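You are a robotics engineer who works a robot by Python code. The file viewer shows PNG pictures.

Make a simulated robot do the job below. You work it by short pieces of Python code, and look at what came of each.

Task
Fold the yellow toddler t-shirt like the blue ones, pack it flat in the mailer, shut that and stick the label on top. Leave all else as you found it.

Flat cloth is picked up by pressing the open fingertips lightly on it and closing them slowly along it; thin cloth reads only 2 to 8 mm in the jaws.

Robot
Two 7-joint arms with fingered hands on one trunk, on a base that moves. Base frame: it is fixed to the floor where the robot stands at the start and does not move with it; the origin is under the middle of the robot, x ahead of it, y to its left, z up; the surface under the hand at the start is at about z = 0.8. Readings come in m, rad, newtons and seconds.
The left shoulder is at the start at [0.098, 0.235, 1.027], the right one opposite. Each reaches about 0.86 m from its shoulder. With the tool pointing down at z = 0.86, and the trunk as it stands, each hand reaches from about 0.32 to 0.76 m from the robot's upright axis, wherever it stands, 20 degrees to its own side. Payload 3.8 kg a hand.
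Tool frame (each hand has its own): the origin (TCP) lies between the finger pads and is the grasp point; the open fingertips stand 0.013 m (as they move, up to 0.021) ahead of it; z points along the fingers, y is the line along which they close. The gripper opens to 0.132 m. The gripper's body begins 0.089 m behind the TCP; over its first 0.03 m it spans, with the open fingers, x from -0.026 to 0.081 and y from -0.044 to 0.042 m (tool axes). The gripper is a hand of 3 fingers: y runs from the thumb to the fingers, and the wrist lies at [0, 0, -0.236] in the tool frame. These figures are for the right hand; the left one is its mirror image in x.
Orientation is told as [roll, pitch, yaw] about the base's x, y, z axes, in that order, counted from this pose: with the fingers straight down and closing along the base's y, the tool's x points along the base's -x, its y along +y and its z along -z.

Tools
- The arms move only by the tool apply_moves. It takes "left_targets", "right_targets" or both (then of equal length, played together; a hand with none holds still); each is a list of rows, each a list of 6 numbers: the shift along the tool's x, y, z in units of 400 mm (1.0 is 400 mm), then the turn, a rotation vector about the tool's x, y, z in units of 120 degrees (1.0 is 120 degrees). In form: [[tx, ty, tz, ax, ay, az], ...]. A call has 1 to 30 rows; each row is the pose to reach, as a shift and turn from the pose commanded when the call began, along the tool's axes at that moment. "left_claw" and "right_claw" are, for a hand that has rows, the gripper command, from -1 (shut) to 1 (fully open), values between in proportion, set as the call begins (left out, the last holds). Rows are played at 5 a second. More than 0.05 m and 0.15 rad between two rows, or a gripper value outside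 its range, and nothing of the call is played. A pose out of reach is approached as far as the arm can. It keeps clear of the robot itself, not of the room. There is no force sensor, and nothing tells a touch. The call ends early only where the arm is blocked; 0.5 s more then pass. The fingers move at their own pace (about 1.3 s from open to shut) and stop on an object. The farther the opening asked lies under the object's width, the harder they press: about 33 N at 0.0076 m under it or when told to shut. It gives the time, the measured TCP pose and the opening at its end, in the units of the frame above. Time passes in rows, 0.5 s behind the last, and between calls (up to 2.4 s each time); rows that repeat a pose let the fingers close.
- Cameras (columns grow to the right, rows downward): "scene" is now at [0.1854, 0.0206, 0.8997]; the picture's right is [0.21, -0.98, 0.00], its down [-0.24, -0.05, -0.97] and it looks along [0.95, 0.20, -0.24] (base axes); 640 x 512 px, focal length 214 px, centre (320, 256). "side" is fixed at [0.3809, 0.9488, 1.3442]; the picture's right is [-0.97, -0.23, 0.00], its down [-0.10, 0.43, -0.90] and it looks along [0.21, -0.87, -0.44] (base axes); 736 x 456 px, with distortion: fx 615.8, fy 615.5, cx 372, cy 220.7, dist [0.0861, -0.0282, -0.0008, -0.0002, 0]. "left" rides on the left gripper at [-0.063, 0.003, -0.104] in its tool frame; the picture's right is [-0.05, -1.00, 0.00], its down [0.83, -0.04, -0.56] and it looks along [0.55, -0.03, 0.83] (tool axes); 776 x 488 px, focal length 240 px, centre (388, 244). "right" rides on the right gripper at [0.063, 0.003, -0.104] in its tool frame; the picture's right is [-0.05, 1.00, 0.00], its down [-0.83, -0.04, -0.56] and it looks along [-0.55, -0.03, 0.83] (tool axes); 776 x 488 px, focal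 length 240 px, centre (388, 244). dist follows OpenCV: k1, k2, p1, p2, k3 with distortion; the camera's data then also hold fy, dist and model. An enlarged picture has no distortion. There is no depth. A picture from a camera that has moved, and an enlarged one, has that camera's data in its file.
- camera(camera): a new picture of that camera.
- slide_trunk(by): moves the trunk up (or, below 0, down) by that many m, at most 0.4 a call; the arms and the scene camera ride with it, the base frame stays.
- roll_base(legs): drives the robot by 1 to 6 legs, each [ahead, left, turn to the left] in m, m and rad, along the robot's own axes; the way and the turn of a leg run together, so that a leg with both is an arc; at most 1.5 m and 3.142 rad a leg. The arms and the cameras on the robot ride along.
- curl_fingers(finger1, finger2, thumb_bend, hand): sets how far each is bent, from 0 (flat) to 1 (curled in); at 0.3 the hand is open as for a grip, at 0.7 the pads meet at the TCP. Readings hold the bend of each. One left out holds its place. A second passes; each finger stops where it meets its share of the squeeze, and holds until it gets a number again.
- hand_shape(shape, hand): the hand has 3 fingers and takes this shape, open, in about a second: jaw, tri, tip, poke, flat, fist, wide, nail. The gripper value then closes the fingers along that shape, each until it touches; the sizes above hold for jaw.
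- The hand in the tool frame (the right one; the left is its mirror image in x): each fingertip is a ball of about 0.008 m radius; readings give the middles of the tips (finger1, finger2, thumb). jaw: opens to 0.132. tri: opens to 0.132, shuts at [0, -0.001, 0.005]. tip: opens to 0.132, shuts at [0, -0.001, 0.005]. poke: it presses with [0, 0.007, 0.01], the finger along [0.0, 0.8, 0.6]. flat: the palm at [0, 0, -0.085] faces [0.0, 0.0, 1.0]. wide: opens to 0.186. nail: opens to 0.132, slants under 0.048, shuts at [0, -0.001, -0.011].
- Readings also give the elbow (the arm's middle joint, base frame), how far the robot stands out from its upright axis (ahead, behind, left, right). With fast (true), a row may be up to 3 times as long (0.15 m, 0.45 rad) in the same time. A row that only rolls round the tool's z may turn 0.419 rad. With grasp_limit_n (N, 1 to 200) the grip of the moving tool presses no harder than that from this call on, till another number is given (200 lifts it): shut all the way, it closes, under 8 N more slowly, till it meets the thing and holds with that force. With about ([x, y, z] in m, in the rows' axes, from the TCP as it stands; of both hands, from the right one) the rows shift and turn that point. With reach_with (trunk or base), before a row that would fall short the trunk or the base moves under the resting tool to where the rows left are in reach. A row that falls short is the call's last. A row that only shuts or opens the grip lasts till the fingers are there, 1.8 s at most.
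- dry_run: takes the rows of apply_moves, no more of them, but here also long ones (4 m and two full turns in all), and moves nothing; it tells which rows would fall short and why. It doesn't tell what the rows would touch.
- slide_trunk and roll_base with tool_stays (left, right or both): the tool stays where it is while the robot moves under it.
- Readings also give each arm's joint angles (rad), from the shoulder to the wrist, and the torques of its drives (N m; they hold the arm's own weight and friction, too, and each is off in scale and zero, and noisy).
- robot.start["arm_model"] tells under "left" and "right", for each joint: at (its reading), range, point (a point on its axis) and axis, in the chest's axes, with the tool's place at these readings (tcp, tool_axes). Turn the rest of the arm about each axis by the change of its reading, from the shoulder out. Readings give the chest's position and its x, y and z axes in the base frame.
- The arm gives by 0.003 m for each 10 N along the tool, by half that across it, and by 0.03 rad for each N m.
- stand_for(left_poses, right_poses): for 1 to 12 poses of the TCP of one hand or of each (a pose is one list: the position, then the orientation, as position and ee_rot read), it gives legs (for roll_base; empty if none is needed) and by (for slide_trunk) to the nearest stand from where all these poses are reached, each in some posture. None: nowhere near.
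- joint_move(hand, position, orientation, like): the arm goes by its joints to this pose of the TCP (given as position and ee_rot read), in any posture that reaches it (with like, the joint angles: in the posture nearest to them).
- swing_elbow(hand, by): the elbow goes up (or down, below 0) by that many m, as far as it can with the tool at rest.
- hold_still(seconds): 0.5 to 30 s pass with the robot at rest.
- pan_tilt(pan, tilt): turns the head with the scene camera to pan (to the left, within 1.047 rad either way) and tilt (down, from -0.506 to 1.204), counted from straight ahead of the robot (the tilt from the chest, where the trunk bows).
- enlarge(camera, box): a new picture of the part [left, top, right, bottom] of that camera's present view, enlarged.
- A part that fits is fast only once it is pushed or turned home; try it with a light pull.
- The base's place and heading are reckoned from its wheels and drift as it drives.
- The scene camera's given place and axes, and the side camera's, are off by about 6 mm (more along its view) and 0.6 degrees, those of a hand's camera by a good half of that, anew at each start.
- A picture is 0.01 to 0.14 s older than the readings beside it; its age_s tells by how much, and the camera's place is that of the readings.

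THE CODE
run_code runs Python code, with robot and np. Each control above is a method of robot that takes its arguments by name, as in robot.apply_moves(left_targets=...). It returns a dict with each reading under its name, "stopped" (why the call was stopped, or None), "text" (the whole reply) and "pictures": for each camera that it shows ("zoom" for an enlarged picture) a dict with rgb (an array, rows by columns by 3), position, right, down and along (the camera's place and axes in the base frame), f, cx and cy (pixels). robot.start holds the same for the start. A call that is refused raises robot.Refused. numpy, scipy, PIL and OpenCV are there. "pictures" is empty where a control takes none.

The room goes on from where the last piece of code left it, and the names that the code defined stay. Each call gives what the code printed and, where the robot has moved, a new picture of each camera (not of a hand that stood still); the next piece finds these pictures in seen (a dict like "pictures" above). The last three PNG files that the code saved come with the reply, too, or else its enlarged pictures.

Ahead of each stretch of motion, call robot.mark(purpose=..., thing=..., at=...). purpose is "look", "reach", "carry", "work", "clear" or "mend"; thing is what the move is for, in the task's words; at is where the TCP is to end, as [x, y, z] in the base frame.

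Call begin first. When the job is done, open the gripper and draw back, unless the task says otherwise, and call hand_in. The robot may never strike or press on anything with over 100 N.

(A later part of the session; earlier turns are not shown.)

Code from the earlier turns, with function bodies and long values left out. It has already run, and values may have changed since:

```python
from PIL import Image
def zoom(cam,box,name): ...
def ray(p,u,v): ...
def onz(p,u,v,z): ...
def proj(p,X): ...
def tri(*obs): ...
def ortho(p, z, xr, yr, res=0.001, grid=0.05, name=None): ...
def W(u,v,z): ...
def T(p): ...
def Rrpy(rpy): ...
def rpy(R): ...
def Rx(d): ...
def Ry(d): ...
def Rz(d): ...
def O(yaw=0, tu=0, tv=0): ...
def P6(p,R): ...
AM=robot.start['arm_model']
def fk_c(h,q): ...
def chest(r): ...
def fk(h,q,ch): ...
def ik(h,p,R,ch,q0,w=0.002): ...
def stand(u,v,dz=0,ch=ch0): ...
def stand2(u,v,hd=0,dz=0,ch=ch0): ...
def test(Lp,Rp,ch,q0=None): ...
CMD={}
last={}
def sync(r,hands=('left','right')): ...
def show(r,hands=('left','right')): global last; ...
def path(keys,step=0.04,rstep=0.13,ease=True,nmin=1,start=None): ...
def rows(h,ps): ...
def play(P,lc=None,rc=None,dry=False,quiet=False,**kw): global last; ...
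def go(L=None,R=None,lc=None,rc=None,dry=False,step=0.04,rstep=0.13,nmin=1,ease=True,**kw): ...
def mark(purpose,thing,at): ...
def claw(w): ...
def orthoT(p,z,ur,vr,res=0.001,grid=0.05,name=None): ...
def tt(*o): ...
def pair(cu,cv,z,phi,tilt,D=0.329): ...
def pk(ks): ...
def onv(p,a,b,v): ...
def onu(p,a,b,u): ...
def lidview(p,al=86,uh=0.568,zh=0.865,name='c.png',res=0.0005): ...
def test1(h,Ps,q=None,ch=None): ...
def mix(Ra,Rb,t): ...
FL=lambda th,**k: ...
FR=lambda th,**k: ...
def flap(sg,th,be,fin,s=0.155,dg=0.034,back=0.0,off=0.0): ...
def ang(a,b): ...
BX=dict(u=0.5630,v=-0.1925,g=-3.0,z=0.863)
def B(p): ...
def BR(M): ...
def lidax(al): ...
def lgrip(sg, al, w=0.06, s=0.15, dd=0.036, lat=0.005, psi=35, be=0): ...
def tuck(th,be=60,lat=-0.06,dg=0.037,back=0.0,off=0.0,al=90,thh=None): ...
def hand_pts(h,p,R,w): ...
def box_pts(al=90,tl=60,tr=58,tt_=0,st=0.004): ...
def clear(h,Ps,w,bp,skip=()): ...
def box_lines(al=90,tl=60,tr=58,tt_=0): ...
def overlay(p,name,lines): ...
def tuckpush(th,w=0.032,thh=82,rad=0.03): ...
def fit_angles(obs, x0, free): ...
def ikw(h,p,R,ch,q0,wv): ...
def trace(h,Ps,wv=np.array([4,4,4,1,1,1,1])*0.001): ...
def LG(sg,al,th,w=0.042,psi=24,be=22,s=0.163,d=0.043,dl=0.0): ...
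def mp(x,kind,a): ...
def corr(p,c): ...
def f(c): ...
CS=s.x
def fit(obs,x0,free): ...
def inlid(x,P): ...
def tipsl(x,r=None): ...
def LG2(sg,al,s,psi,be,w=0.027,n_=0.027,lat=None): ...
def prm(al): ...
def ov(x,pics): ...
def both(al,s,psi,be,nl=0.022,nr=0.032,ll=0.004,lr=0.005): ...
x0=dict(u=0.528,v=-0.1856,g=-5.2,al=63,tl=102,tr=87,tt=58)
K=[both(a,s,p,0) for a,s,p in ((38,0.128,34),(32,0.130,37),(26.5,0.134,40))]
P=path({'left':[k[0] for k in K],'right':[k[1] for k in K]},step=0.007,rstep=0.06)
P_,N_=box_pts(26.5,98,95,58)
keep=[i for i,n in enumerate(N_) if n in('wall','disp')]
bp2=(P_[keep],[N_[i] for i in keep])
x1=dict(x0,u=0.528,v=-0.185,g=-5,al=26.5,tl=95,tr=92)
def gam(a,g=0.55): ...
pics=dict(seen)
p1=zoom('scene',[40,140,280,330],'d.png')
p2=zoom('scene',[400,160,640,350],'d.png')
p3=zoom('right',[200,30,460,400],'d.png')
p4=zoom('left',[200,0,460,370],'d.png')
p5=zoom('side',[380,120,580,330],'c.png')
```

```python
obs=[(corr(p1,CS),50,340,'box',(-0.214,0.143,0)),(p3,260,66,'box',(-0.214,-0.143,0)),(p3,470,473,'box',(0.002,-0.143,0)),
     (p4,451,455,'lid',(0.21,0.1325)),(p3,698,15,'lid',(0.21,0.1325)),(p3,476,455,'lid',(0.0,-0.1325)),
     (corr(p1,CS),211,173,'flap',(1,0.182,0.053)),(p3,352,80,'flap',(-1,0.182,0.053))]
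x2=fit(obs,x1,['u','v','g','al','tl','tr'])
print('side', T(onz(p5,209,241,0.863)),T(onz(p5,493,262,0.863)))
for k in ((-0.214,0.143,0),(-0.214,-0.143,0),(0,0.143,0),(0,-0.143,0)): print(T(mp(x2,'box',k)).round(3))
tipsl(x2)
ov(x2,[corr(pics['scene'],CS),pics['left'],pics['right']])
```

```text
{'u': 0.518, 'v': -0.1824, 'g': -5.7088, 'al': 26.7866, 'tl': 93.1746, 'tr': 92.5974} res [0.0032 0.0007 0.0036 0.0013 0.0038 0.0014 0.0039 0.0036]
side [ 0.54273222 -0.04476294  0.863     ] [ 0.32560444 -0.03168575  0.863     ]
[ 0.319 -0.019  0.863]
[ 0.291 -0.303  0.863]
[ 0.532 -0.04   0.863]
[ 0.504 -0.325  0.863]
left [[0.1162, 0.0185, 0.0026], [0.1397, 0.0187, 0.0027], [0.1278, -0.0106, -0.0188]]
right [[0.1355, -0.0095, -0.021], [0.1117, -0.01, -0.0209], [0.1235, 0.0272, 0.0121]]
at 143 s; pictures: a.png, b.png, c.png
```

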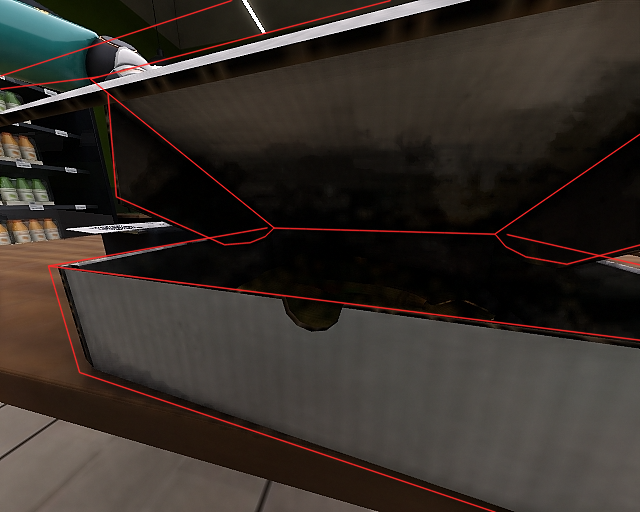

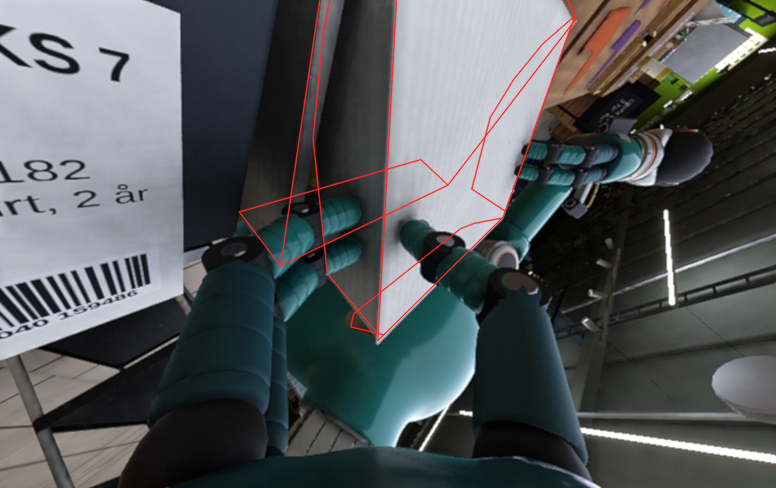

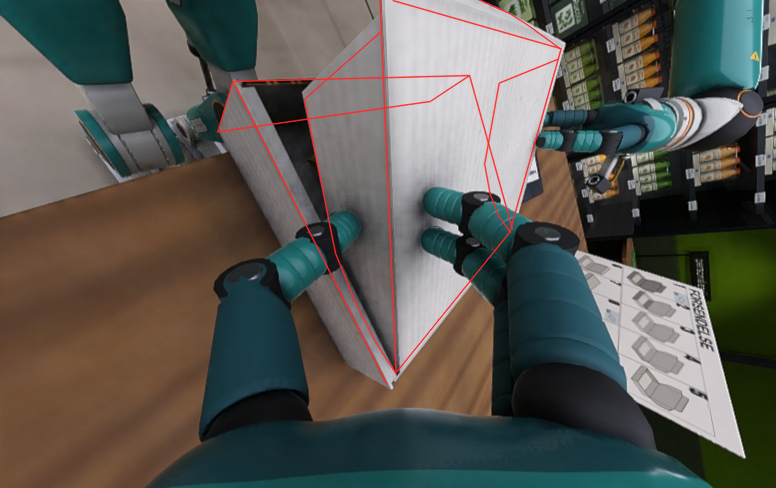

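```python
BX.update(u=0.518,v=-0.1835,g=-5.7)
def FG(al,t,dg=0.036,w=0.09,gap=0.0,nf=-0.0095,lat=0.0,be=0,front='thumb'):
    es,n=lidax(al); tt_=np.radians(t); e=np.array([0,1.,0])
    d=np.cos(tt_)*es+np.sin(tt_)*n; mo=np.sin(tt_)*es-np.cos(tt_)*n
    A=0.21*es+dg*d+(0.0095+gap)*mo; D=w+0.016
    dn=A@n-nf; ds=np.sqrt(D*D-dn*dn); F=A-ds*es-dn*n
    c=(F-A)/D; z=(-dn*es+ds*n)/D; b=np.radians(be); z=np.cos(b)*z+np.sin(b)*e
    y=c if front=='thumb' else -c; x=np.cross(y,z)
    return B((A+F)/2+lat*e-0.005*z),BR(np.stack([x,y,z],1))
ch0=chest(last)
for back in (0.10,0.14):
    ch=(ch0[0]-W(back,0,0),ch0[1])
    qr=np.array(last['right_joint angles']); ql=np.array(last['left_joint angles'])
    print('back',back)
    for be in (0,20):
        BX.update(u=0.518,v=-0.1835,g=-5.7); a=FG(26.8,62,be=be)
        BX.update(u=0.565,v=-0.197,g=-1); b=FG(24,105,be=be); c=FG(11,105,be=be)
        test1('right',[CMD['right'],(CMD['right'][0]*0.5+a[0]*0.5+[0,0,0.04],mix(CMD['right'][1],a[1],0.5)),a,b,c],ch=ch)
    for tv in (-20,-40):
        test1('left',[CMD['left'],(W(0.5,-0.1,0.95),mix(CMD['left'][1],O(0,0,tv),0.5)),(W(0.578,-0.19,0.84),O(0,10,tv))],ch=ch)
BX.update(u=0.518,v=-0.1835,g=-5.7)
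print(AM['right']['range'])
```

```text
back 0.1
right [ 0.39 -0.3   0.91] [ 1.36  1.22 -0.52  1.87  2.22 -1.31 -0.37] 0.0 0.0 elb [ 0.24 -0.68  0.96] wr [ 0.44 -0.49  1.05]
right [ 0.37 -0.23  0.97] [ 1.93  1.08 -0.78  2.02  1.9  -1.48  0.91] 0.0 0.0 elb [ 0.31 -0.61  1.06] wr [ 0.37 -0.34  1.18]
right [ 0.35 -0.17  0.94] [ 2.27  0.66 -1.13  1.7   1.93 -1.76  1.71] 0.0 0.0 elb [ 0.35 -0.46  1.11] wr [ 0.38 -0.17  1.18]
right [ 0.41 -0.19  0.92] [ 2.23  0.73 -1.19  1.7   1.76 -1.73  1.5 ] 0.0 0.0 elb [ 0.35 -0.48  1.1 ] wr [ 0.4  -0.19  1.16]
right [ 0.4  -0.19  0.89] [ 2.2   0.75 -1.24  1.96  1.51 -1.66  1.7 ] 0.0 0.0 elb [ 0.35 -0.49  1.09] wr [ 0.34 -0.19  1.11]
right [ 0.39 -0.3   0.91] [ 1.36  1.22 -0.52  1.87  2.22 -1.31 -0.37] 0.0 0.0 elb [ 0.24 -0.68  0.96] wr [ 0.44 -0.49  1.05]
right [ 0.37 -0.23  0.97] [ 1.8   1.17 -0.72  2.05  1.97 -1.31  0.81] 0.0 0.0 elb [ 0.29 -0.64  1.04] wr [ 0.38 -0.38  1.15]
right [ 0.35 -0.17  0.94] [ 2.11  0.88 -1.01  1.94  1.88 -1.47  1.71] 0.0 0.0 elb [ 0.34 -0.54  1.08] wr [ 0.37 -0.25  1.16]
right [ 0.41 -0.2   0.92] [ 2.05  0.94 -1.04  1.88  1.75 -1.45  1.45] 0.0 0.0 elb [ 0.33 -0.56  1.07] wr [ 0.4  -0.28  1.14]
right [ 0.4  -0.2   0.88] [ 2.    0.96 -1.09  2.13  1.44 -1.38  1.61] 0.0 0.0 elb [ 0.33 -0.57  1.05] wr [ 0.34 -0.28  1.1 ]
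left [ 0.42 -0.05  0.92] [ 1.91  1.42 -1.32  1.61 -0.48  1.38 -0.94] 0.0 0.0 elb [0.24 0.28 1.07] wr [0.5  0.13 1.05]
left [ 0.5  -0.1   0.95] [ 2.18  1.15 -1.4   1.36 -0.76  1.43 -0.82] 0.0 0.0 elb [0.3  0.2  1.11] wr [0.55 0.03 1.14]
left [ 0.58 -0.19  0.84] [ 2.21  0.85 -1.58  1.35 -1.26  1.05 -0.67] 0.0 0.0 elb [0.34 0.12 1.09] wr [ 0.54 -0.11  1.06]
left [ 0.42 -0.05  0.92] [ 1.91  1.42 -1.32  1.61 -0.48  1.38 -0.94] 0.0 0.0 elb [0.24 0.28 1.07] wr [0.5  0.13 1.05]
left [ 0.5  -0.1   0.95] [ 2.08  1.21 -1.34  1.39 -0.65  1.34 -0.91] 0.0 0.0 elb [0.29 0.22 1.09] wr [0.54 0.06 1.11]
left [ 0.58 -0.19  0.84] [ 2.02  0.98 -1.45  1.4  -1.03  0.85 -0.97] 0.0 0.0 elb [0.33 0.17 1.05] wr [ 0.55 -0.04  1.02]
back 0.14
right [ 0.39 -0.3   0.91] [ 1.44  1.14 -0.56  1.7   2.2  -1.39 -0.43] 0.0 0.0 elb [ 0.22 -0.66  0.96] wr [ 0.44 -0.49  1.05]
right [ 0.37 -0.23  0.97] [ 1.94  1.04 -0.81  1.87  1.88 -1.51  0.79] 0.0 0.0 elb [ 0.28 -0.6   1.05] wr [ 0.37 -0.34  1.18]
right [ 0.35 -0.17  0.94] [ 2.25  0.64 -1.13  1.55  1.88 -1.8   1.58] 0.0 0.0 elb [ 0.31 -0.45  1.1 ] wr [ 0.38 -0.17  1.18]
right [ 0.41 -0.19  0.92] [ 2.22  0.7  -1.19  1.54  1.71 -1.75  1.37] 0.0 0.0 elb [ 0.31 -0.47  1.1 ] wr [ 0.4  -0.19  1.16]
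right [ 0.4  -0.19  0.89] [ 2.18  0.74 -1.24  1.82  1.48 -1.65  1.57] 0.0 0.0 elb [ 0.31 -0.49  1.09] wr [ 0.34 -0.19  1.11]
right [ 0.39 -0.3   0.91] [ 1.44  1.14 -0.56  1.7   2.2  -1.39 -0.43] 0.0 0.0 elb [ 0.22 -0.66  0.96] wr [ 0.44 -0.49  1.05]
right [ 0.37 -0.23  0.97] [ 1.82  1.11 -0.75  1.89  1.97 -1.36  0.71] 0.0 0.0 elb [ 0.26 -0.63  1.03] wr [ 0.38 -0.38  1.15]
right [ 0.35 -0.17  0.94] [ 2.1   0.85 -1.02  1.79  1.87 -1.5   1.58] 0.0 0.0 elb [ 0.3  -0.53  1.08] wr [ 0.37 -0.25  1.16]
right [ 0.41 -0.2   0.92] [ 2.06  0.9  -1.05  1.73  1.75 -1.47  1.33] 0.0 0.0 elb [ 0.3  -0.55  1.07] wr [ 0.4  -0.28  1.14]
right [ 0.4  -0.2   0.88] [ 1.99  0.95 -1.09  1.99  1.45 -1.36  1.48] 0.0 0.0 elb [ 0.29 -0.57  1.05] wr [ 0.34 -0.28  1.1 ]
left [ 0.42 -0.05  0.92] [ 1.94  1.31 -1.34  1.4  -0.49  1.47 -0.98] 0.0 0.0 elb [0.23 0.25 1.06] wr [0.5  0.13 1.05]
left [ 0.5  -0.1   0.95] [ 2.2   1.03 -1.43  1.1  -0.75  1.51 -0.93] 0.0 0.0 elb [0.28 0.17 1.11] wr [0.55 0.03 1.14]
left [ 0.58 -0.19  0.84] [ 2.21  0.75 -1.6   1.1  -1.17  1.09 -0.84] 0.0 0.0 elb [0.31 0.08 1.09] wr [ 0.54 -0.11  1.06]
left [ 0.42 -0.05  0.92] [ 1.94  1.31 -1.34  1.4  -0.49  1.47 -0.98] 0.0 0.0 elb [0.23 0.25 1.06] wr [0.5  0.13 1.05]
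left [ 0.5  -0.1   0.95] [ 2.11  1.09 -1.36  1.15 -0.65  1.43 -0.99] 0.0 0.0 elb [0.27 0.19 1.09] wr [0.54 0.06 1.11]
left [ 0.58 -0.19  0.84] [ 2.03  0.87 -1.44  1.15 -0.95  0.93 -1.11] 0.0 0.0 elb [0.3  0.14 1.05] wr [ 0.55 -0.04  1.02]
[[-1.15192, 2.96706], [-0.40143, 2.56563], [-2.56563, 2.56563], [0.03491, 2.51327], [-2.86234, 2.86234], [-2.00713, 2.00713], [-3.00197, 3.00197]]
at 143 s; pictures: none, as the robot has not moved
```

```python
p6=zoom('side',[415,228,525,296],'a.png')
p7=zoom('scene',[55,195,185,265],'b.png')
p8=zoom('left',[0,0,300,488],'c.png')
```

```text
at 143 s; pictures: a.png, b.png, c.png
```

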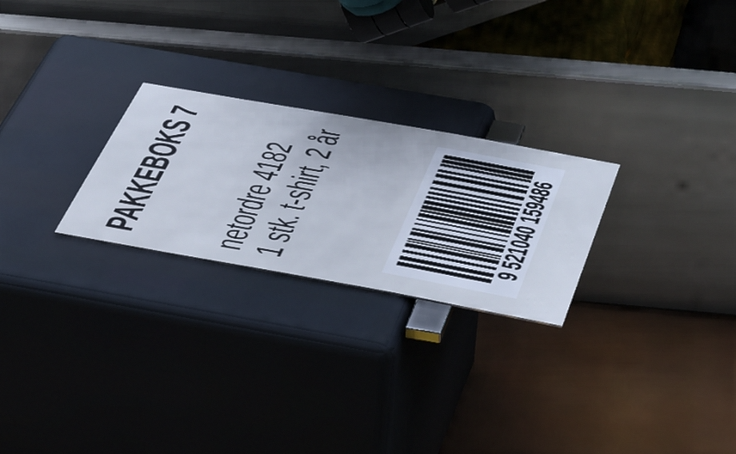

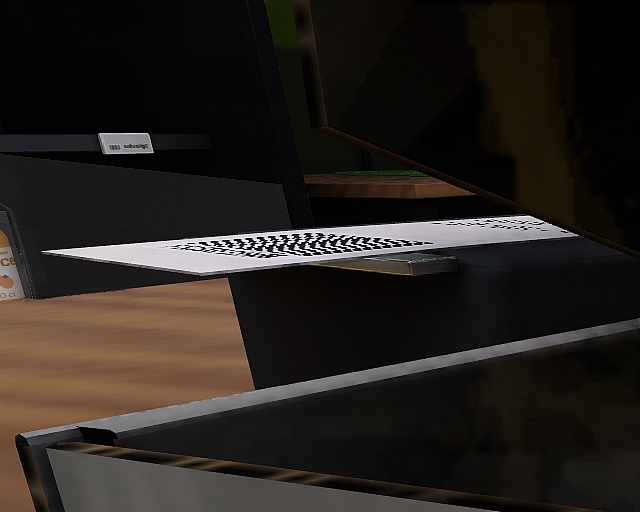

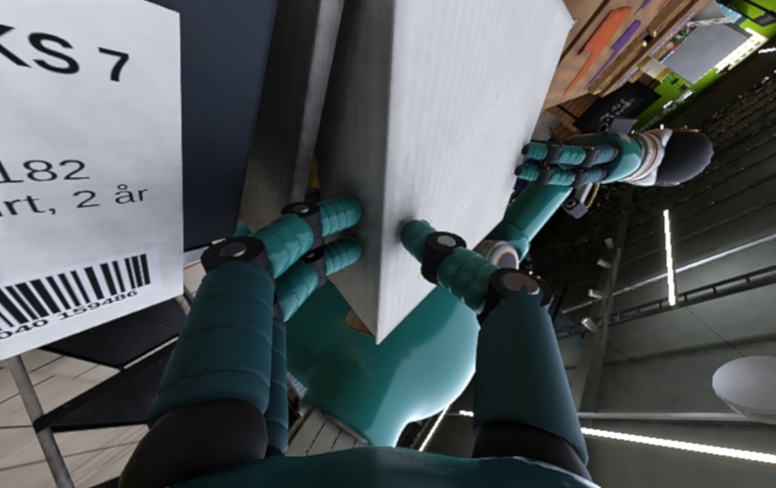

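```python
pl=pics['left']; c7=corr(p7,CS)
print('near right',tt((p6,620,164),(c7,207,275),(pl,184,293)),tt((c7,207,275),(pl,184,293)),tt((p6,620,164),(c7,207,275)))
print('near left',tt((p6,563,325),(c7,41,251)))
print('far right',tt((p6,143,82),(pl,180,13)))
for z in (0.876,0.878,0.880):
    print(z,'side',[T(onz(p6,a,b,z))[:2].round(4).tolist() for a,b in ((620,164),(563,325),(143,82),(55,232),(407,330),(441,333),(526,124))],'left',[T(onz(pl,a,b,z))[:2].round(4).tolist() for a,b in((184,293),(180,13))])
```

```text
near right (array([0.379 , 0.0366, 0.8751]), [0.0026, 0.004, 0.0035]) (array([0.3759, 0.0364, 0.8739]), [0.0032, 0.0032]) (array([0.3789, 0.0337, 0.8728]), [0.0026, 0.0026])
near left (array([0.3987, 0.1059, 0.8728]), [0.0015, 0.0015])
far right (array([0.488 , 0.0102, 0.8802]), [0.0044, 0.0044])
0.876 side [[0.3813, 0.0358], [0.4004, 0.1094], [0.4918, 0.0064], [0.511, 0.0804], [0.4341, 0.1149], [0.4268, 0.1154], [0.4016, 0.0185]] left [[0.3734, 0.0376], [0.4818, 0.0075]]
0.878 side [[0.3818, 0.0395], [0.4008, 0.1127], [0.4919, 0.0102], [0.5109, 0.0839], [0.4344, 0.1182], [0.4272, 0.1187], [0.402, 0.0222]] left [[0.3772, 0.0374], [0.4825, 0.0081]]
0.88 side [[0.3824, 0.0431], [0.4013, 0.1161], [0.4919, 0.014], [0.5109, 0.0873], [0.4347, 0.1215], [0.4275, 0.122], [0.4024, 0.0259]] left [[0.381, 0.0371], [0.4833, 0.0087]]
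at 143 s; pictures: none, as the robot has not moved
```

```python
BX.update(u=0.518,v=-0.1835,g=-5.7)
# tuck angle from the scene picture: its free edge
for t in (58,62,66,70,74):
    print(t,[proj(corr(pics['scene'],CS),mp(dict(x2,tt=t),'tuck',(0.056,y)))[0].round(0).tolist() for y in (0.1,0.05,0.0)])
a=FG(26.8,62,gap=0.008,be=12,nf=-0.0095)
p0,Rr0=CMD['right']
k1=(p0+W(0.008,-0.012,0.035),mix(Rr0,a[1],0.05))
k2=(W(0.372,-0.255,1.0),mix(Rr0,a[1],0.55))
k3=(a[0]+W(-0.004,-0.004,0.04),mix(Rr0,a[1],0.97))
PR=path({'right':[k1,k2,k3,a]},step=0.03,rstep=0.13)
n=len(PR['right']); print(n,T(a[0]))
ws=np.minimum(0.033+0.02*(np.arange(n)+2.2),0.09)
clear('right',PR['right'],ws,box_pts(26.8,92,92,64))
play(PR,dry=True)
trace('right',PR['right'][::3])
```

```text
58 [[[-35.0, 77.0]], [[74.0, 38.0]], [[276.0, -34.0]]]
62 [[[-18.0, 94.0]], [[90.0, 61.0]], [[283.0, 4.0]]]
66 [[[-2.0, 109.0]], [[106.0, 82.0]], [[290.0, 36.0]]]
70 [[[15.0, 122.0]], [[120.0, 100.0]], [[296.0, 64.0]]]
74 [[[30.0, 134.0]], [[134.0, 116.0]], [[301.0, 87.0]]]
15 [ 0.34494264 -0.1672713   0.94812353]
right 0.019 thtip-flap-1 | 0.028 thtip-flap-1 | 0.024 thtip-flap-1 | 0.019 thtip-flap-1 | 0.015 thtip-flap-1 | 0.014 thtip-flap-1 | 0.017 thtip-lid | 0.020 thtip-tuck | 0.025 thtip-lid | 0.032 thtip-lid | 0.039 thtip-tuck | 0.041 f2tip-lid | 0.033 f2tip-lid | 0.009 f2tip-lid | -0.002 f2tip-lid
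15 rows: every row is in reach
right fingertips at the last pose, as now bent (base frame): [[0.386, -0.105, 0.942], [0.386, -0.128, 0.937], [0.337, -0.118, 0.948]]
[ 0.4  -0.31  0.93] [ 1.17  1.44 -0.35  2.24  2.32 -1.14 -0.24] 0.0 [ 0.28 -0.73  0.99]
[ 0.39 -0.3   0.98] [ 1.4   1.4  -0.3   2.27  2.22 -1.28  0.37] 0.0 [ 0.31 -0.71  1.01]
[ 0.38 -0.27  1.  ] [ 1.72  1.17 -0.39  2.31  2.06 -1.5   1.09] 0.0 [ 0.38 -0.65  1.03]
[ 0.36 -0.22  1.  ] [ 1.96  0.88 -0.54  2.25  1.97 -1.69  1.68] 0.0 [ 0.44 -0.56  1.05]
[ 0.34 -0.17  0.99] [ 2.08  0.63 -0.69  2.1   1.95 -1.8   2.11] 0.0 [ 0.46 -0.47  1.06]
at 143 s; pictures: scene, side
```

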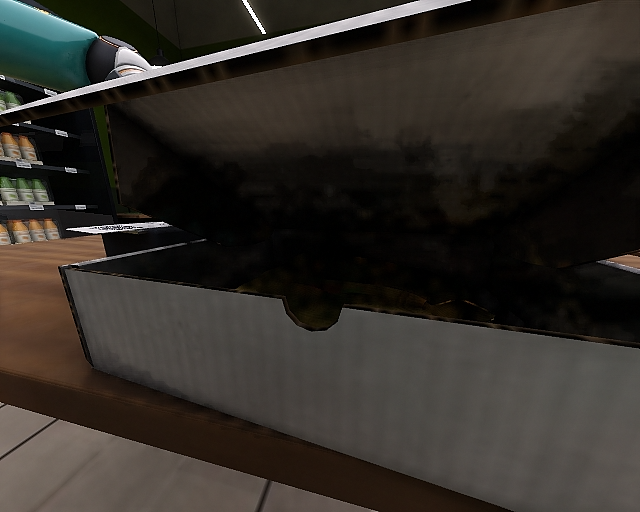

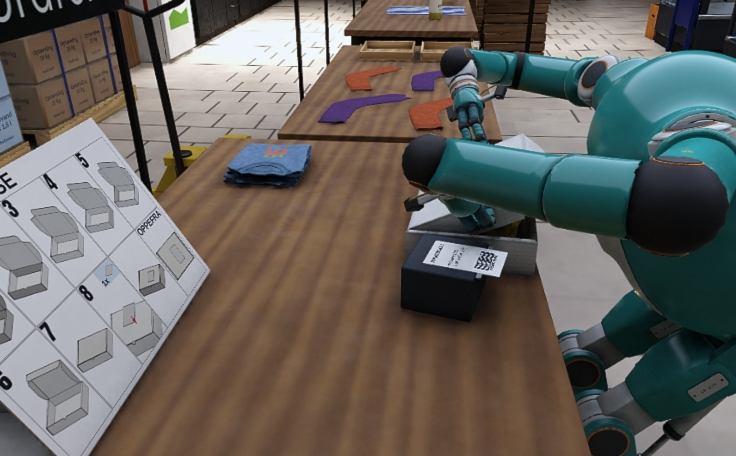

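```python
a=FG(26.8,65,gap=0.007,be=12,nf=-0.0115)
k2=(W(0.372,-0.258,1.006),mix(Rr0,a[1],0.55))
k3=(a[0]+W(-0.003,-0.004,0.035),mix(Rr0,a[1],0.97))
PR=path({'right':[k1,k2,k3,a]},step=0.03,rstep=0.13)
mark('reach','mailer tuck flap',a[0])
r=play(PR,rc=claw(0.09))
x2.update(u=0.518,v=-0.1835,g=-5.7,al=26.8,tt=66); tipsl(x2)
```

```text
t 146.0 stopped None base [0.0665, -0.1916, 0.132] chest [0.1168, -0.1884, 1.0268]
right uvz [ 0.3465 -0.1662  0.947 ] err [ 0.0004  0.0012 -0.0005] rerr [-0.005 -0.004 -0.003] w 0.0877 bend [0.43, 0.42, 0.44]
   tips tool [[0.0115, 0.0531, 0.0053], [-0.0119, 0.0541, 0.0052], [-0.0001, -0.0533, 0.0042]] 
   tips uvz [[0.4, -0.1593, 0.9386], [0.3981, -0.1821, 0.9339], [0.2934, -0.1599, 0.9485]] 
   q [2.325, 0.822, -1.126, 2.157, 1.997, -1.426, 2.012] tau [11.05, 3.16, 4.04, -0.14, -0.22, 0.39, -0.03] elbow [ 0.43 -0.51  1.14]
left [[0.1156, 0.0172, 0.003], [0.1397, 0.0169, 0.0039], [0.1268, -0.0109, -0.0173]]
right [[0.1411, -0.0134, -0.1201], [0.1386, -0.0094, -0.122], [0.2401, 0.0255, -0.1314]]
at 146 s; pictures: scene, right, side
```

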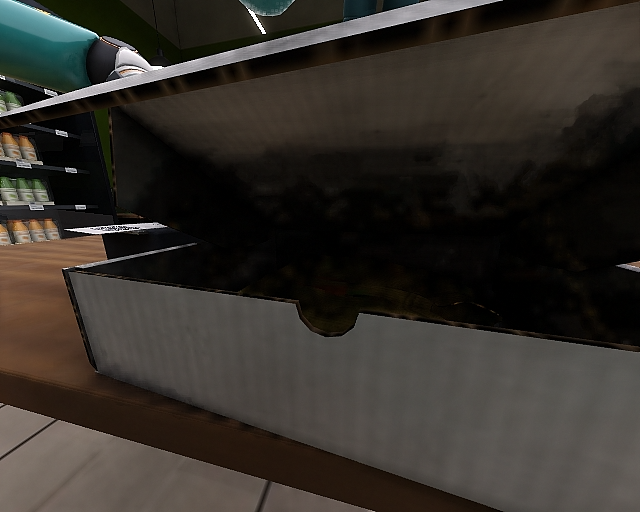

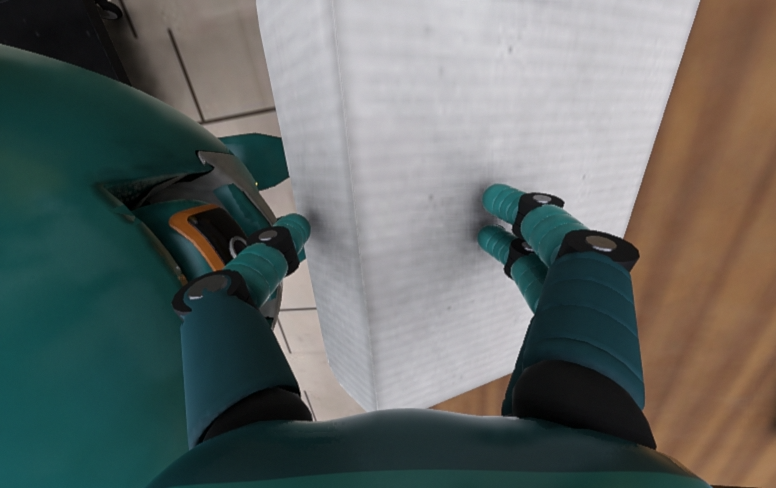

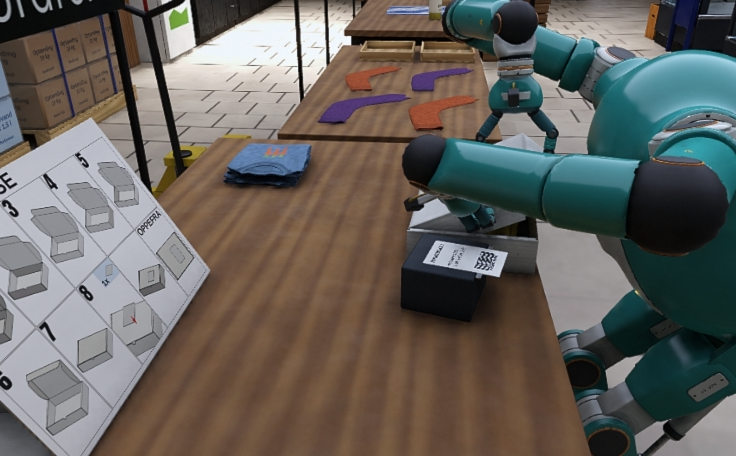

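```python
pics={c:robot.camera(camera=c)['pictures'][c] for c in ('scene','side','left','right')}
p1=zoom('scene',[40,90,400,380],'d.png'); p3=zoom('right',[230,150,560,420],'d.png')
Image.fromarray(gam(p1['rgb'],0.7)).save('a.png'); Image.fromarray(p3['rgb']).save('b.png'); Image.fromarray(pics['left']['rgb']).save('c.png')
```

```text
at 146 s; pictures: a.png, b.png, c.png
```

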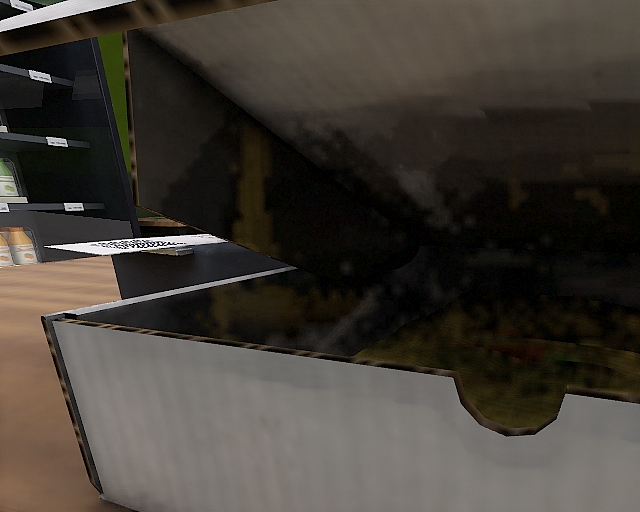

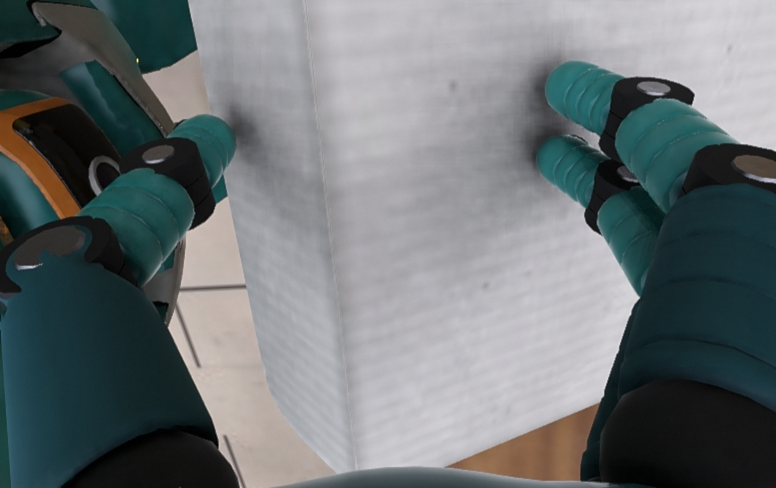

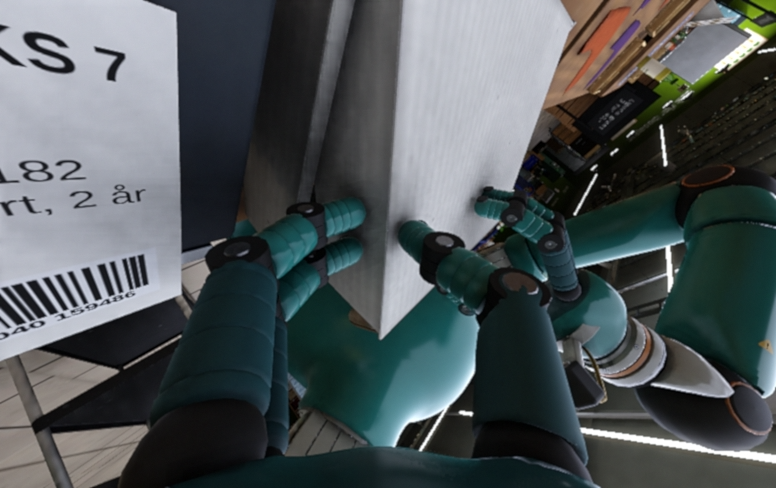

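```python
c1=corr(p1,CS)
obs=[(c1,41,317,'box',(-0.214,0.141,0)),(c1,511,382,'box',(-0.213,0,0)),(pics['left'],381,338,'lid',(0.21,0.1325)),(pics['left'],573,25,'lid',(0,-0.1325)),
     (p3,268,392,'tuck',(0.056,-0.11)),(p3,358,480,'lid',(0.21,-0.1325))]
x3=fit(obs,x2,['u','v','g','al','tt']); tipsl(x3)
BX.update(u=x3['u'],v=x3['v'],g=x3['g'])
p0,Rl0=CMD['left']; Rb=O(-7,-3,0); pb=W(0.578,-0.197,0.842)
k1=(p0+W(0.012,0.008,0.03),mix(Rl0,Rb,0.06))
k2=(W(0.50,-0.06,0.975),mix(Rl0,Rb,0.5))
k3=(W(0.572,-0.165,0.925),mix(Rl0,Rb,0.93))
PL=path({'left':[k1,k2,k3,(pb,Rb)]},step=0.033,rstep=0.13)
n=len(PL['left']); print(n)
ws=np.minimum(0.021+0.02*(np.arange(n)+2.2),0.10)
bp=box_pts(x3['al'],90,90,66)
clear('left',[CMD['left']]+PL['left'],np.r_[0.045,ws],bp)
# against the right hand
Xr,rr,nr=hand_pts('right',*CMD['right'],0.09)
for (p,R),w in zip(PL['left'],ws):
    X,r_,n_=hand_pts('left',p,R,w); D=np.linalg.norm(X[:,None]-Xr[None],axis=2)-r_[:,None]-rr[None]; i,j=np.unravel_index(D.argmin(),D.shape); print('%.3f %s-%s'%(D.min(),n_[i],nr[j]),end=' | ')
play(PL,dry=True); trace('left',PL['left'][::3])
ov(x3,[corr(pics['scene'],CS),pics['left'],pics['right']])
```

```text
{'u': 0.518, 'v': -0.1886, 'g': -6.0897, 'al': 26.2613, 'tt': 63.0677} res [0.0011 0.0026 0.0011 0.0052 0.006  0.0077]
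left [[0.1171, 0.0168, 0.0073], [0.1412, 0.0162, 0.008], [0.1279, -0.0115, -0.0129]]
right [[0.1415, -0.0145, -0.1158], [0.1389, -0.0105, -0.1262], [0.2409, 0.0235, -0.1278]]
13
left 0.000 f11-disp | 0.012 f11-disp | 0.029 f11-disp | 0.039 f1tip-disp | 0.051 f1tip-disp | 0.058 f1tip-disp | 0.062 f2tip-flap1 | 0.062 f2tip-flap1 | 0.063 f2tip-lid | 0.060 f2tip-wall | 0.050 f2tip-lid | 0.039 f2tip-lid | 0.039 f20-lid | 0.039 f21-wall
0.077 thtip-f11 | 0.075 thtip-f11 | 0.072 thtip-f12 | 0.075 thtip-f12 | 0.081 thtip-f12 | 0.088 th0-f12 | 0.100 th0-f12 | 0.115 th1-f22 | 0.128 th1-f22 | 0.119 box-f12 | 0.110 box-f12 | 0.106 box-f12 | 0.106 box-f12 | 13 rows: every row is in reach
left fingertips at the last pose, as now bent (base frame): [[0.611, -0.099, 0.838], [0.587, -0.099, 0.839], [0.6, -0.133, 0.84]]
[ 0.42 -0.04  0.94] [ 1.9   1.67 -1.28  2.   -0.46  1.26 -0.86] 0.0 [0.27 0.32 1.1 ]
[ 0.48 -0.05  0.97] [ 2.09  1.43 -1.19  1.79 -0.74  1.52 -0.63] 0.0 [0.34 0.27 1.11]
[ 0.54 -0.11  0.96] [ 2.19  1.09 -1.2   1.59 -1.05  1.67 -0.55] 0.0 [0.41 0.19 1.11]
[ 0.57 -0.17  0.91] [ 2.21  0.78 -1.26  1.43 -1.31  1.71 -0.51] 0.0 [0.45 0.09 1.1 ]
[ 0.58 -0.2   0.84] [ 2.14  0.69 -1.32  1.42 -1.42  1.62 -0.48] 0.0 [0.46 0.07 1.07]
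at 146 s; pictures: scene, side, a.png, b.png, c.png
```

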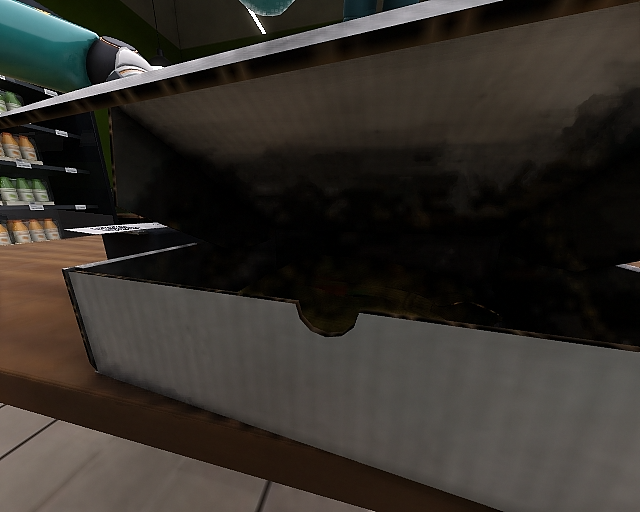

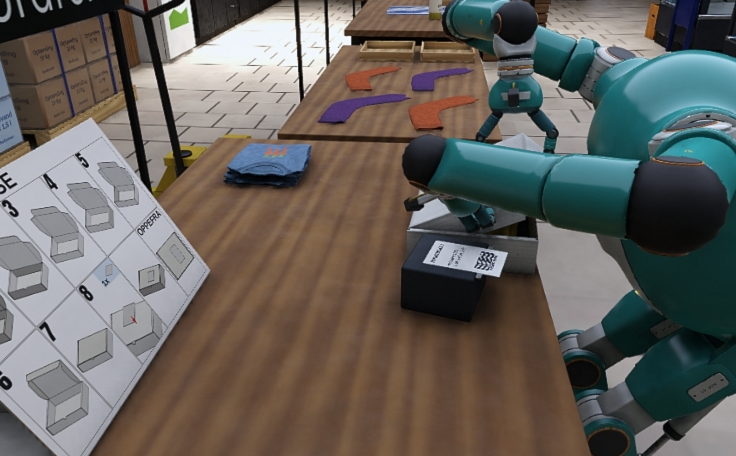

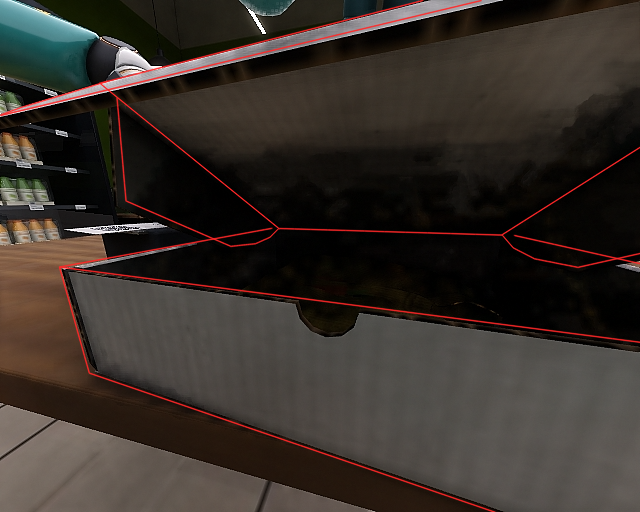

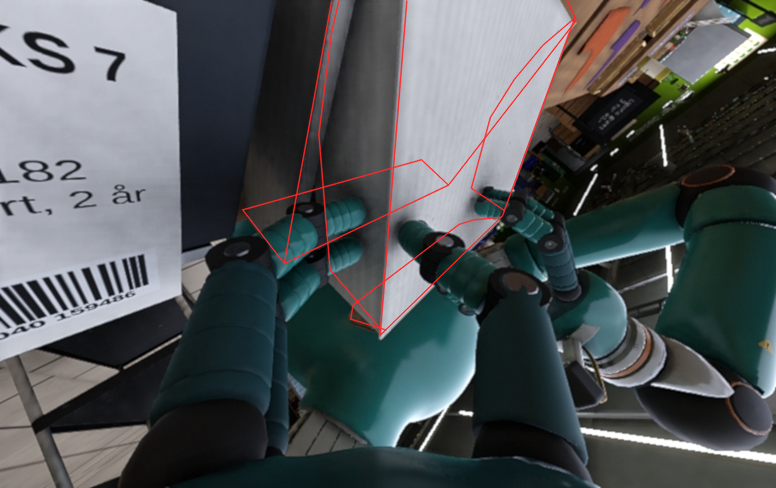

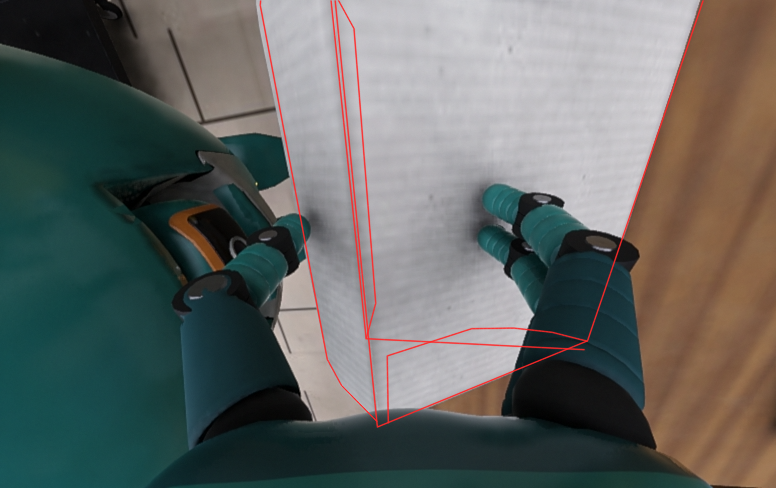

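```python
mark('reach','mailer back wall',pb)
PL=path({'left':[k1,k2,k3,(pb,Rb)]},step=0.033,rstep=0.13)
r=play({'left':PL['left'][:4]},quiet=True)
r=play({'left':PL['left'][4:]},lc=claw(0.10))
show(r,('right',))
```

```text
t 149.7 stopped None base [0.0665, -0.1916, 0.132] chest [0.1172, -0.1884, 1.026]
left uvz [ 0.5767 -0.1979  0.8445] err [-0.0013 -0.0009  0.0025] rerr [-0.001  0.002  0.   ] w 0.0991 bend [0.4, 0.4, 0.4]
   tips tool [[-0.0122, 0.0581, 0.0058], [0.0119, 0.0571, 0.0063], [0.0003, -0.0592, 0.0033]] 
   tips uvz [[0.5955, -0.1417, 0.8376], [0.5715, -0.1398, 0.8384], [0.569, -0.2566, 0.8417]] 
   q [2.274, 0.709, -1.531, 1.428, -1.269, 1.484, -0.51] tau [18.49, 3.32, 5.89, -1.15, 0.09, 0.04, 0.06] elbow [0.45 0.07 1.1 ]
t 149.7 stopped None base [0.0665, -0.1916, 0.132] chest [0.1172, -0.1884, 1.026]
right uvz [ 0.3453 -0.1665  0.945 ] err [-0.0007  0.0009 -0.0025] rerr [-0.004 -0.006  0.001] w 0.0898 bend [0.43, 0.43, 0.43]
   tips tool [[0.0115, 0.0531, 0.0053], [-0.0122, 0.0533, 0.0056], [-0.0001, -0.0533, 0.0042]] 
   tips uvz [[0.3988, -0.1594, 0.9367], [0.3962, -0.1824, 0.9316], [0.2922, -0.1605, 0.9464]] 
   q [2.327, 0.824, -1.124, 2.161, 1.997, -1.426, 2.012] tau [11.02, 3.98, 4.73, -0.79, 0.02, 0.48, -0.06] elbow [ 0.44 -0.5   1.14]
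at 150 s; pictures: scene, left, side
```

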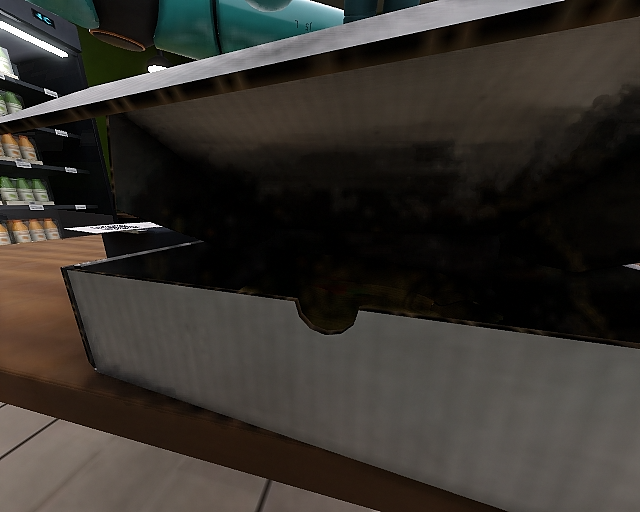

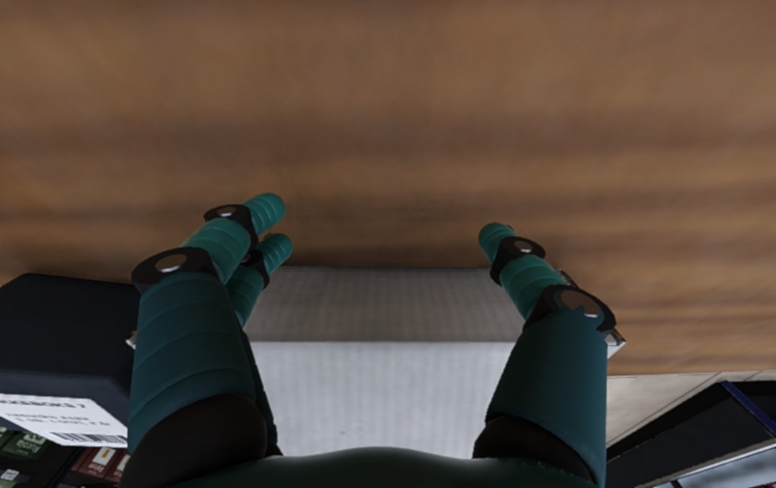

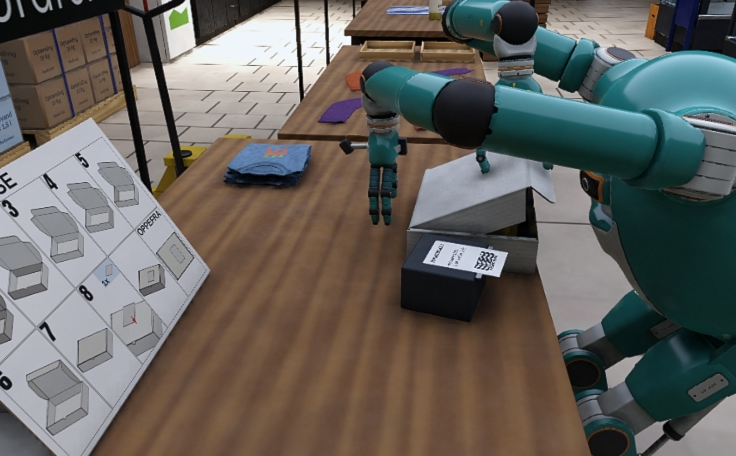

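```python
BX.update(u=0.557,v=-0.198,g=-1.3)
K=[FG(26,66,be=12,nf=-0.012),FG(25,80,be=12,nf=-0.012,gap=-0.001),FG(24,95,be=12,nf=-0.012,gap=-0.002)]
for k in K: print(T(k[0]).round(4))
PR=path({'right':K},step=0.007,rstep=0.05); print(len(PR['right']))
Xl,rl,nl_=hand_pts('left',*CMD['left'],0.10)
X,r_,n_=hand_pts('right',*K[-1],0.09); D=np.linalg.norm(X[:,None]-Xl[None],axis=2)-r_[:,None]-rl[None]; print(D.min())
d=play(PR,dry=True)
assert 'every row is in reach' in d['text']
mark('work','mailer tuck flap',K[-1][0])
r=play(PR); show(r,('left',))
x4=dict(x3,u=0.557,v=-0.198,g=-1.3,al=24,tt=95); tipsl(x4)
```

```text
[ 0.3878 -0.1952  0.9411]
[ 0.392  -0.1953  0.9327]
[ 0.399  -0.1955  0.9247]
12
0.0581010673840827
12 rows: every row is in reach
right fingertips at the last pose, as now bent (base frame): [[0.473, -0.12, 0.925], [0.476, -0.143, 0.92], [0.368, -0.144, 0.918]]
t 152.6 stopped None base [0.0665, -0.1916, 0.132] chest [0.1168, -0.1885, 1.0265]
right uvz [ 0.3977 -0.1955  0.9248] err [-0.0013 -0.      0.0001] rerr [-0.001  0.006  0.002] w 0.0898 bend [0.43, 0.43, 0.43]
   tips tool [[0.0115, 0.0531, 0.0053], [-0.0122, 0.0533, 0.0056], [0.0005, -0.0555, 0.0041]] 
   tips uvz [[0.4512, -0.1843, 0.9247], [0.4511, -0.2074, 0.9195], [0.3426, -0.193, 0.9181]] 
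   q [2.276, 0.92, -1.166, 2.194, 1.841, -1.445, 1.834] tau [11.09, 4.24, 4.07, -0.83, -1.05, -0.1, -0.08] elbow [ 0.43 -0.54  1.12]
t 152.6 stopped None base [0.0665, -0.1916, 0.132] chest [0.1168, -0.1885, 1.0265]
left uvz [ 0.5767 -0.1979  0.8446] err [-0.0013 -0.0009  0.0026] rerr [-0.003  0.002  0.002] w 0.0993 bend [0.4, 0.4, 0.4]
   tips tool [[-0.0122, 0.0581, 0.0058], [0.0119, 0.0571, 0.0063], [0.0003, -0.0592, 0.0033]] 
   tips uvz [[0.5954, -0.1417, 0.8376], [0.5713, -0.1398, 0.8384], [0.5691, -0.2566, 0.8419]] 
   q [2.272, 0.709, -1.531, 1.426, -1.269, 1.482, -0.508] tau [17.6, 2.65, 5.85, -0.94, 0.27, 0.13, -0.06] elbow [0.45 0.07 1.1 ]
left [[-0.0442, 0.0081, -0.0753], [-0.0219, 0.0172, -0.074], [-0.0209, 0.0138, -0.0741]]
right [[0.122, -0.0132, -0.1212], [0.1195, -0.0087, -0.1207], [0.2184, 0.0369, -0.1324]]
at 153 s; pictures: scene, right, side
```

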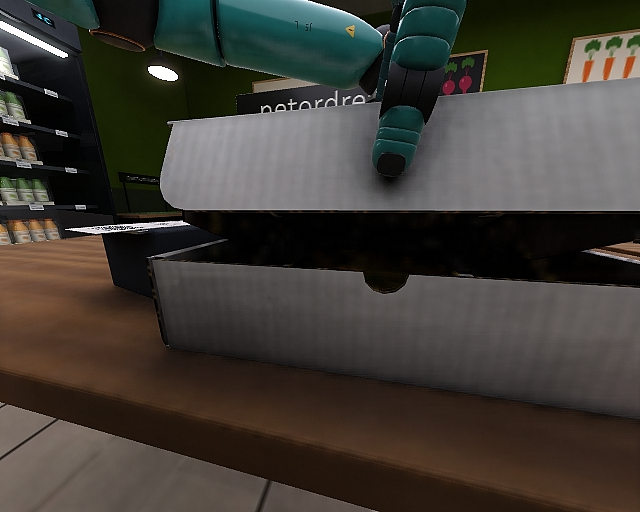

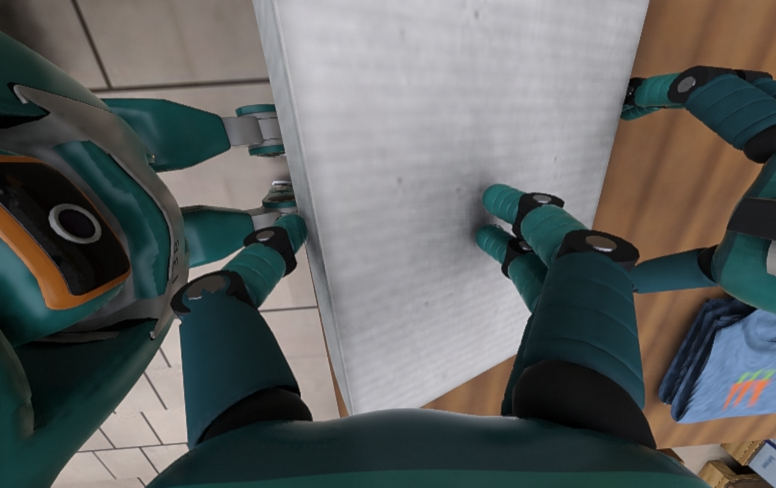

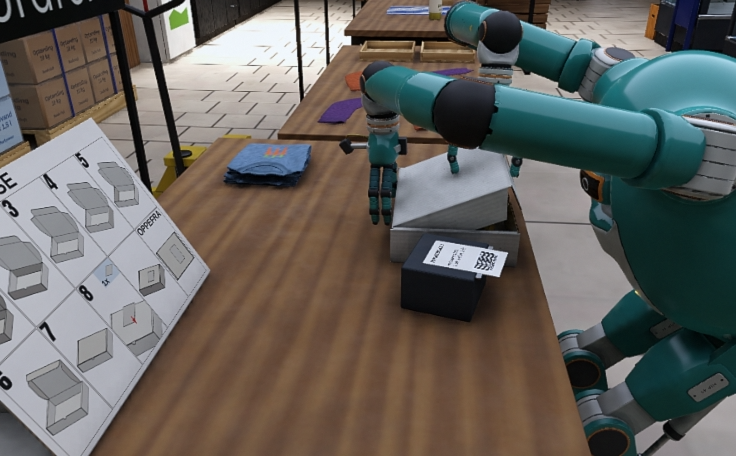

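```python
pics=dict(seen)
p5=zoom('side',[440,140,560,270],'a.png'); p1=zoom('scene',[130,100,430,340],'b.png')
ov(x4,[corr(pics['scene'],CS)]*1) if False else None
```

```text
at 153 s; pictures: a.png, b.png
```

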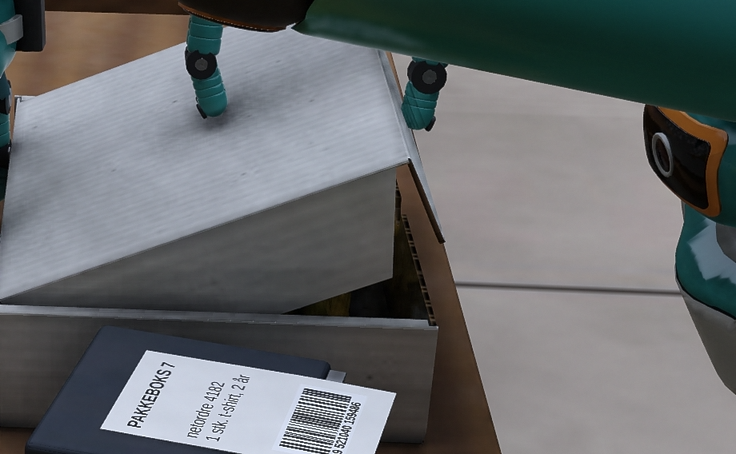

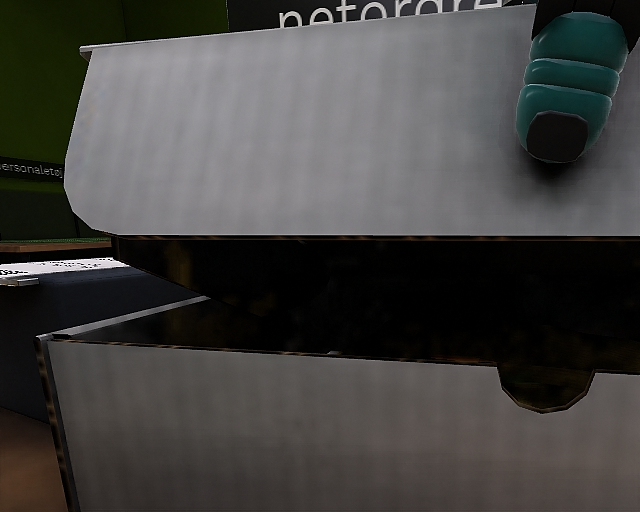

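```python
def sv(p,a,b,v): 
    X=onv(p,a,b,v); return np.array(X)
for nm,a,b,v in (('lid front',409,160,-0.058),('lid rear',0,298,-0.063),('tuck tip',443,242,-0.08),('wall front',437,325,-0.048),('wall rear',0,307,-0.053),('flap corner',392,277,-0.058),('thumb',418,117,-0.19),('finger',212,105,-0.181)):
    print(nm,sv(p5,a,b,v).round(4))
c1=corr(p1,CS)
obs=[(c1,35,337,'box',(-0.214,0.141,0)),(c1,546,367,'box',(-0.213,0,0)),(c1,80,47,'lid',(0.21,0.1325)),(c1,112,234,'tuck',(0.056,0.108)),(c1,64,185,'tuck',(0.038,0.126))]
x5=fit(obs,x4,['u','v','g','al','tt']); tipsl(x5)
```

```text
lid front [ 0.374 -0.058  0.949]
lid rear [ 0.564 -0.063  0.864]
tuck tip [ 0.35  -0.08   0.897]
wall front [ 0.353 -0.048  0.868]
wall rear [ 0.563 -0.053  0.865]
flap corner [ 0.376 -0.058  0.888]
thumb [ 0.353 -0.19   0.918]
finger [ 0.461 -0.181  0.924]
{'u': 0.5535, 'v': -0.1976, 'g': -3.2174, 'al': 21.9518, 'tt': 90.1256} res [0.001  0.0005 0.0015 0.0015 0.0028]
left [[-0.0454, 0.0091, -0.0743], [-0.0228, 0.0174, -0.0738], [-0.0255, 0.0125, -0.0745]]
right [[0.1185, -0.0188, -0.1249], [0.1154, -0.0144, -0.117], [0.2161, 0.0277, -0.1253]]
at 153 s; pictures: none, as the robot has not moved
```

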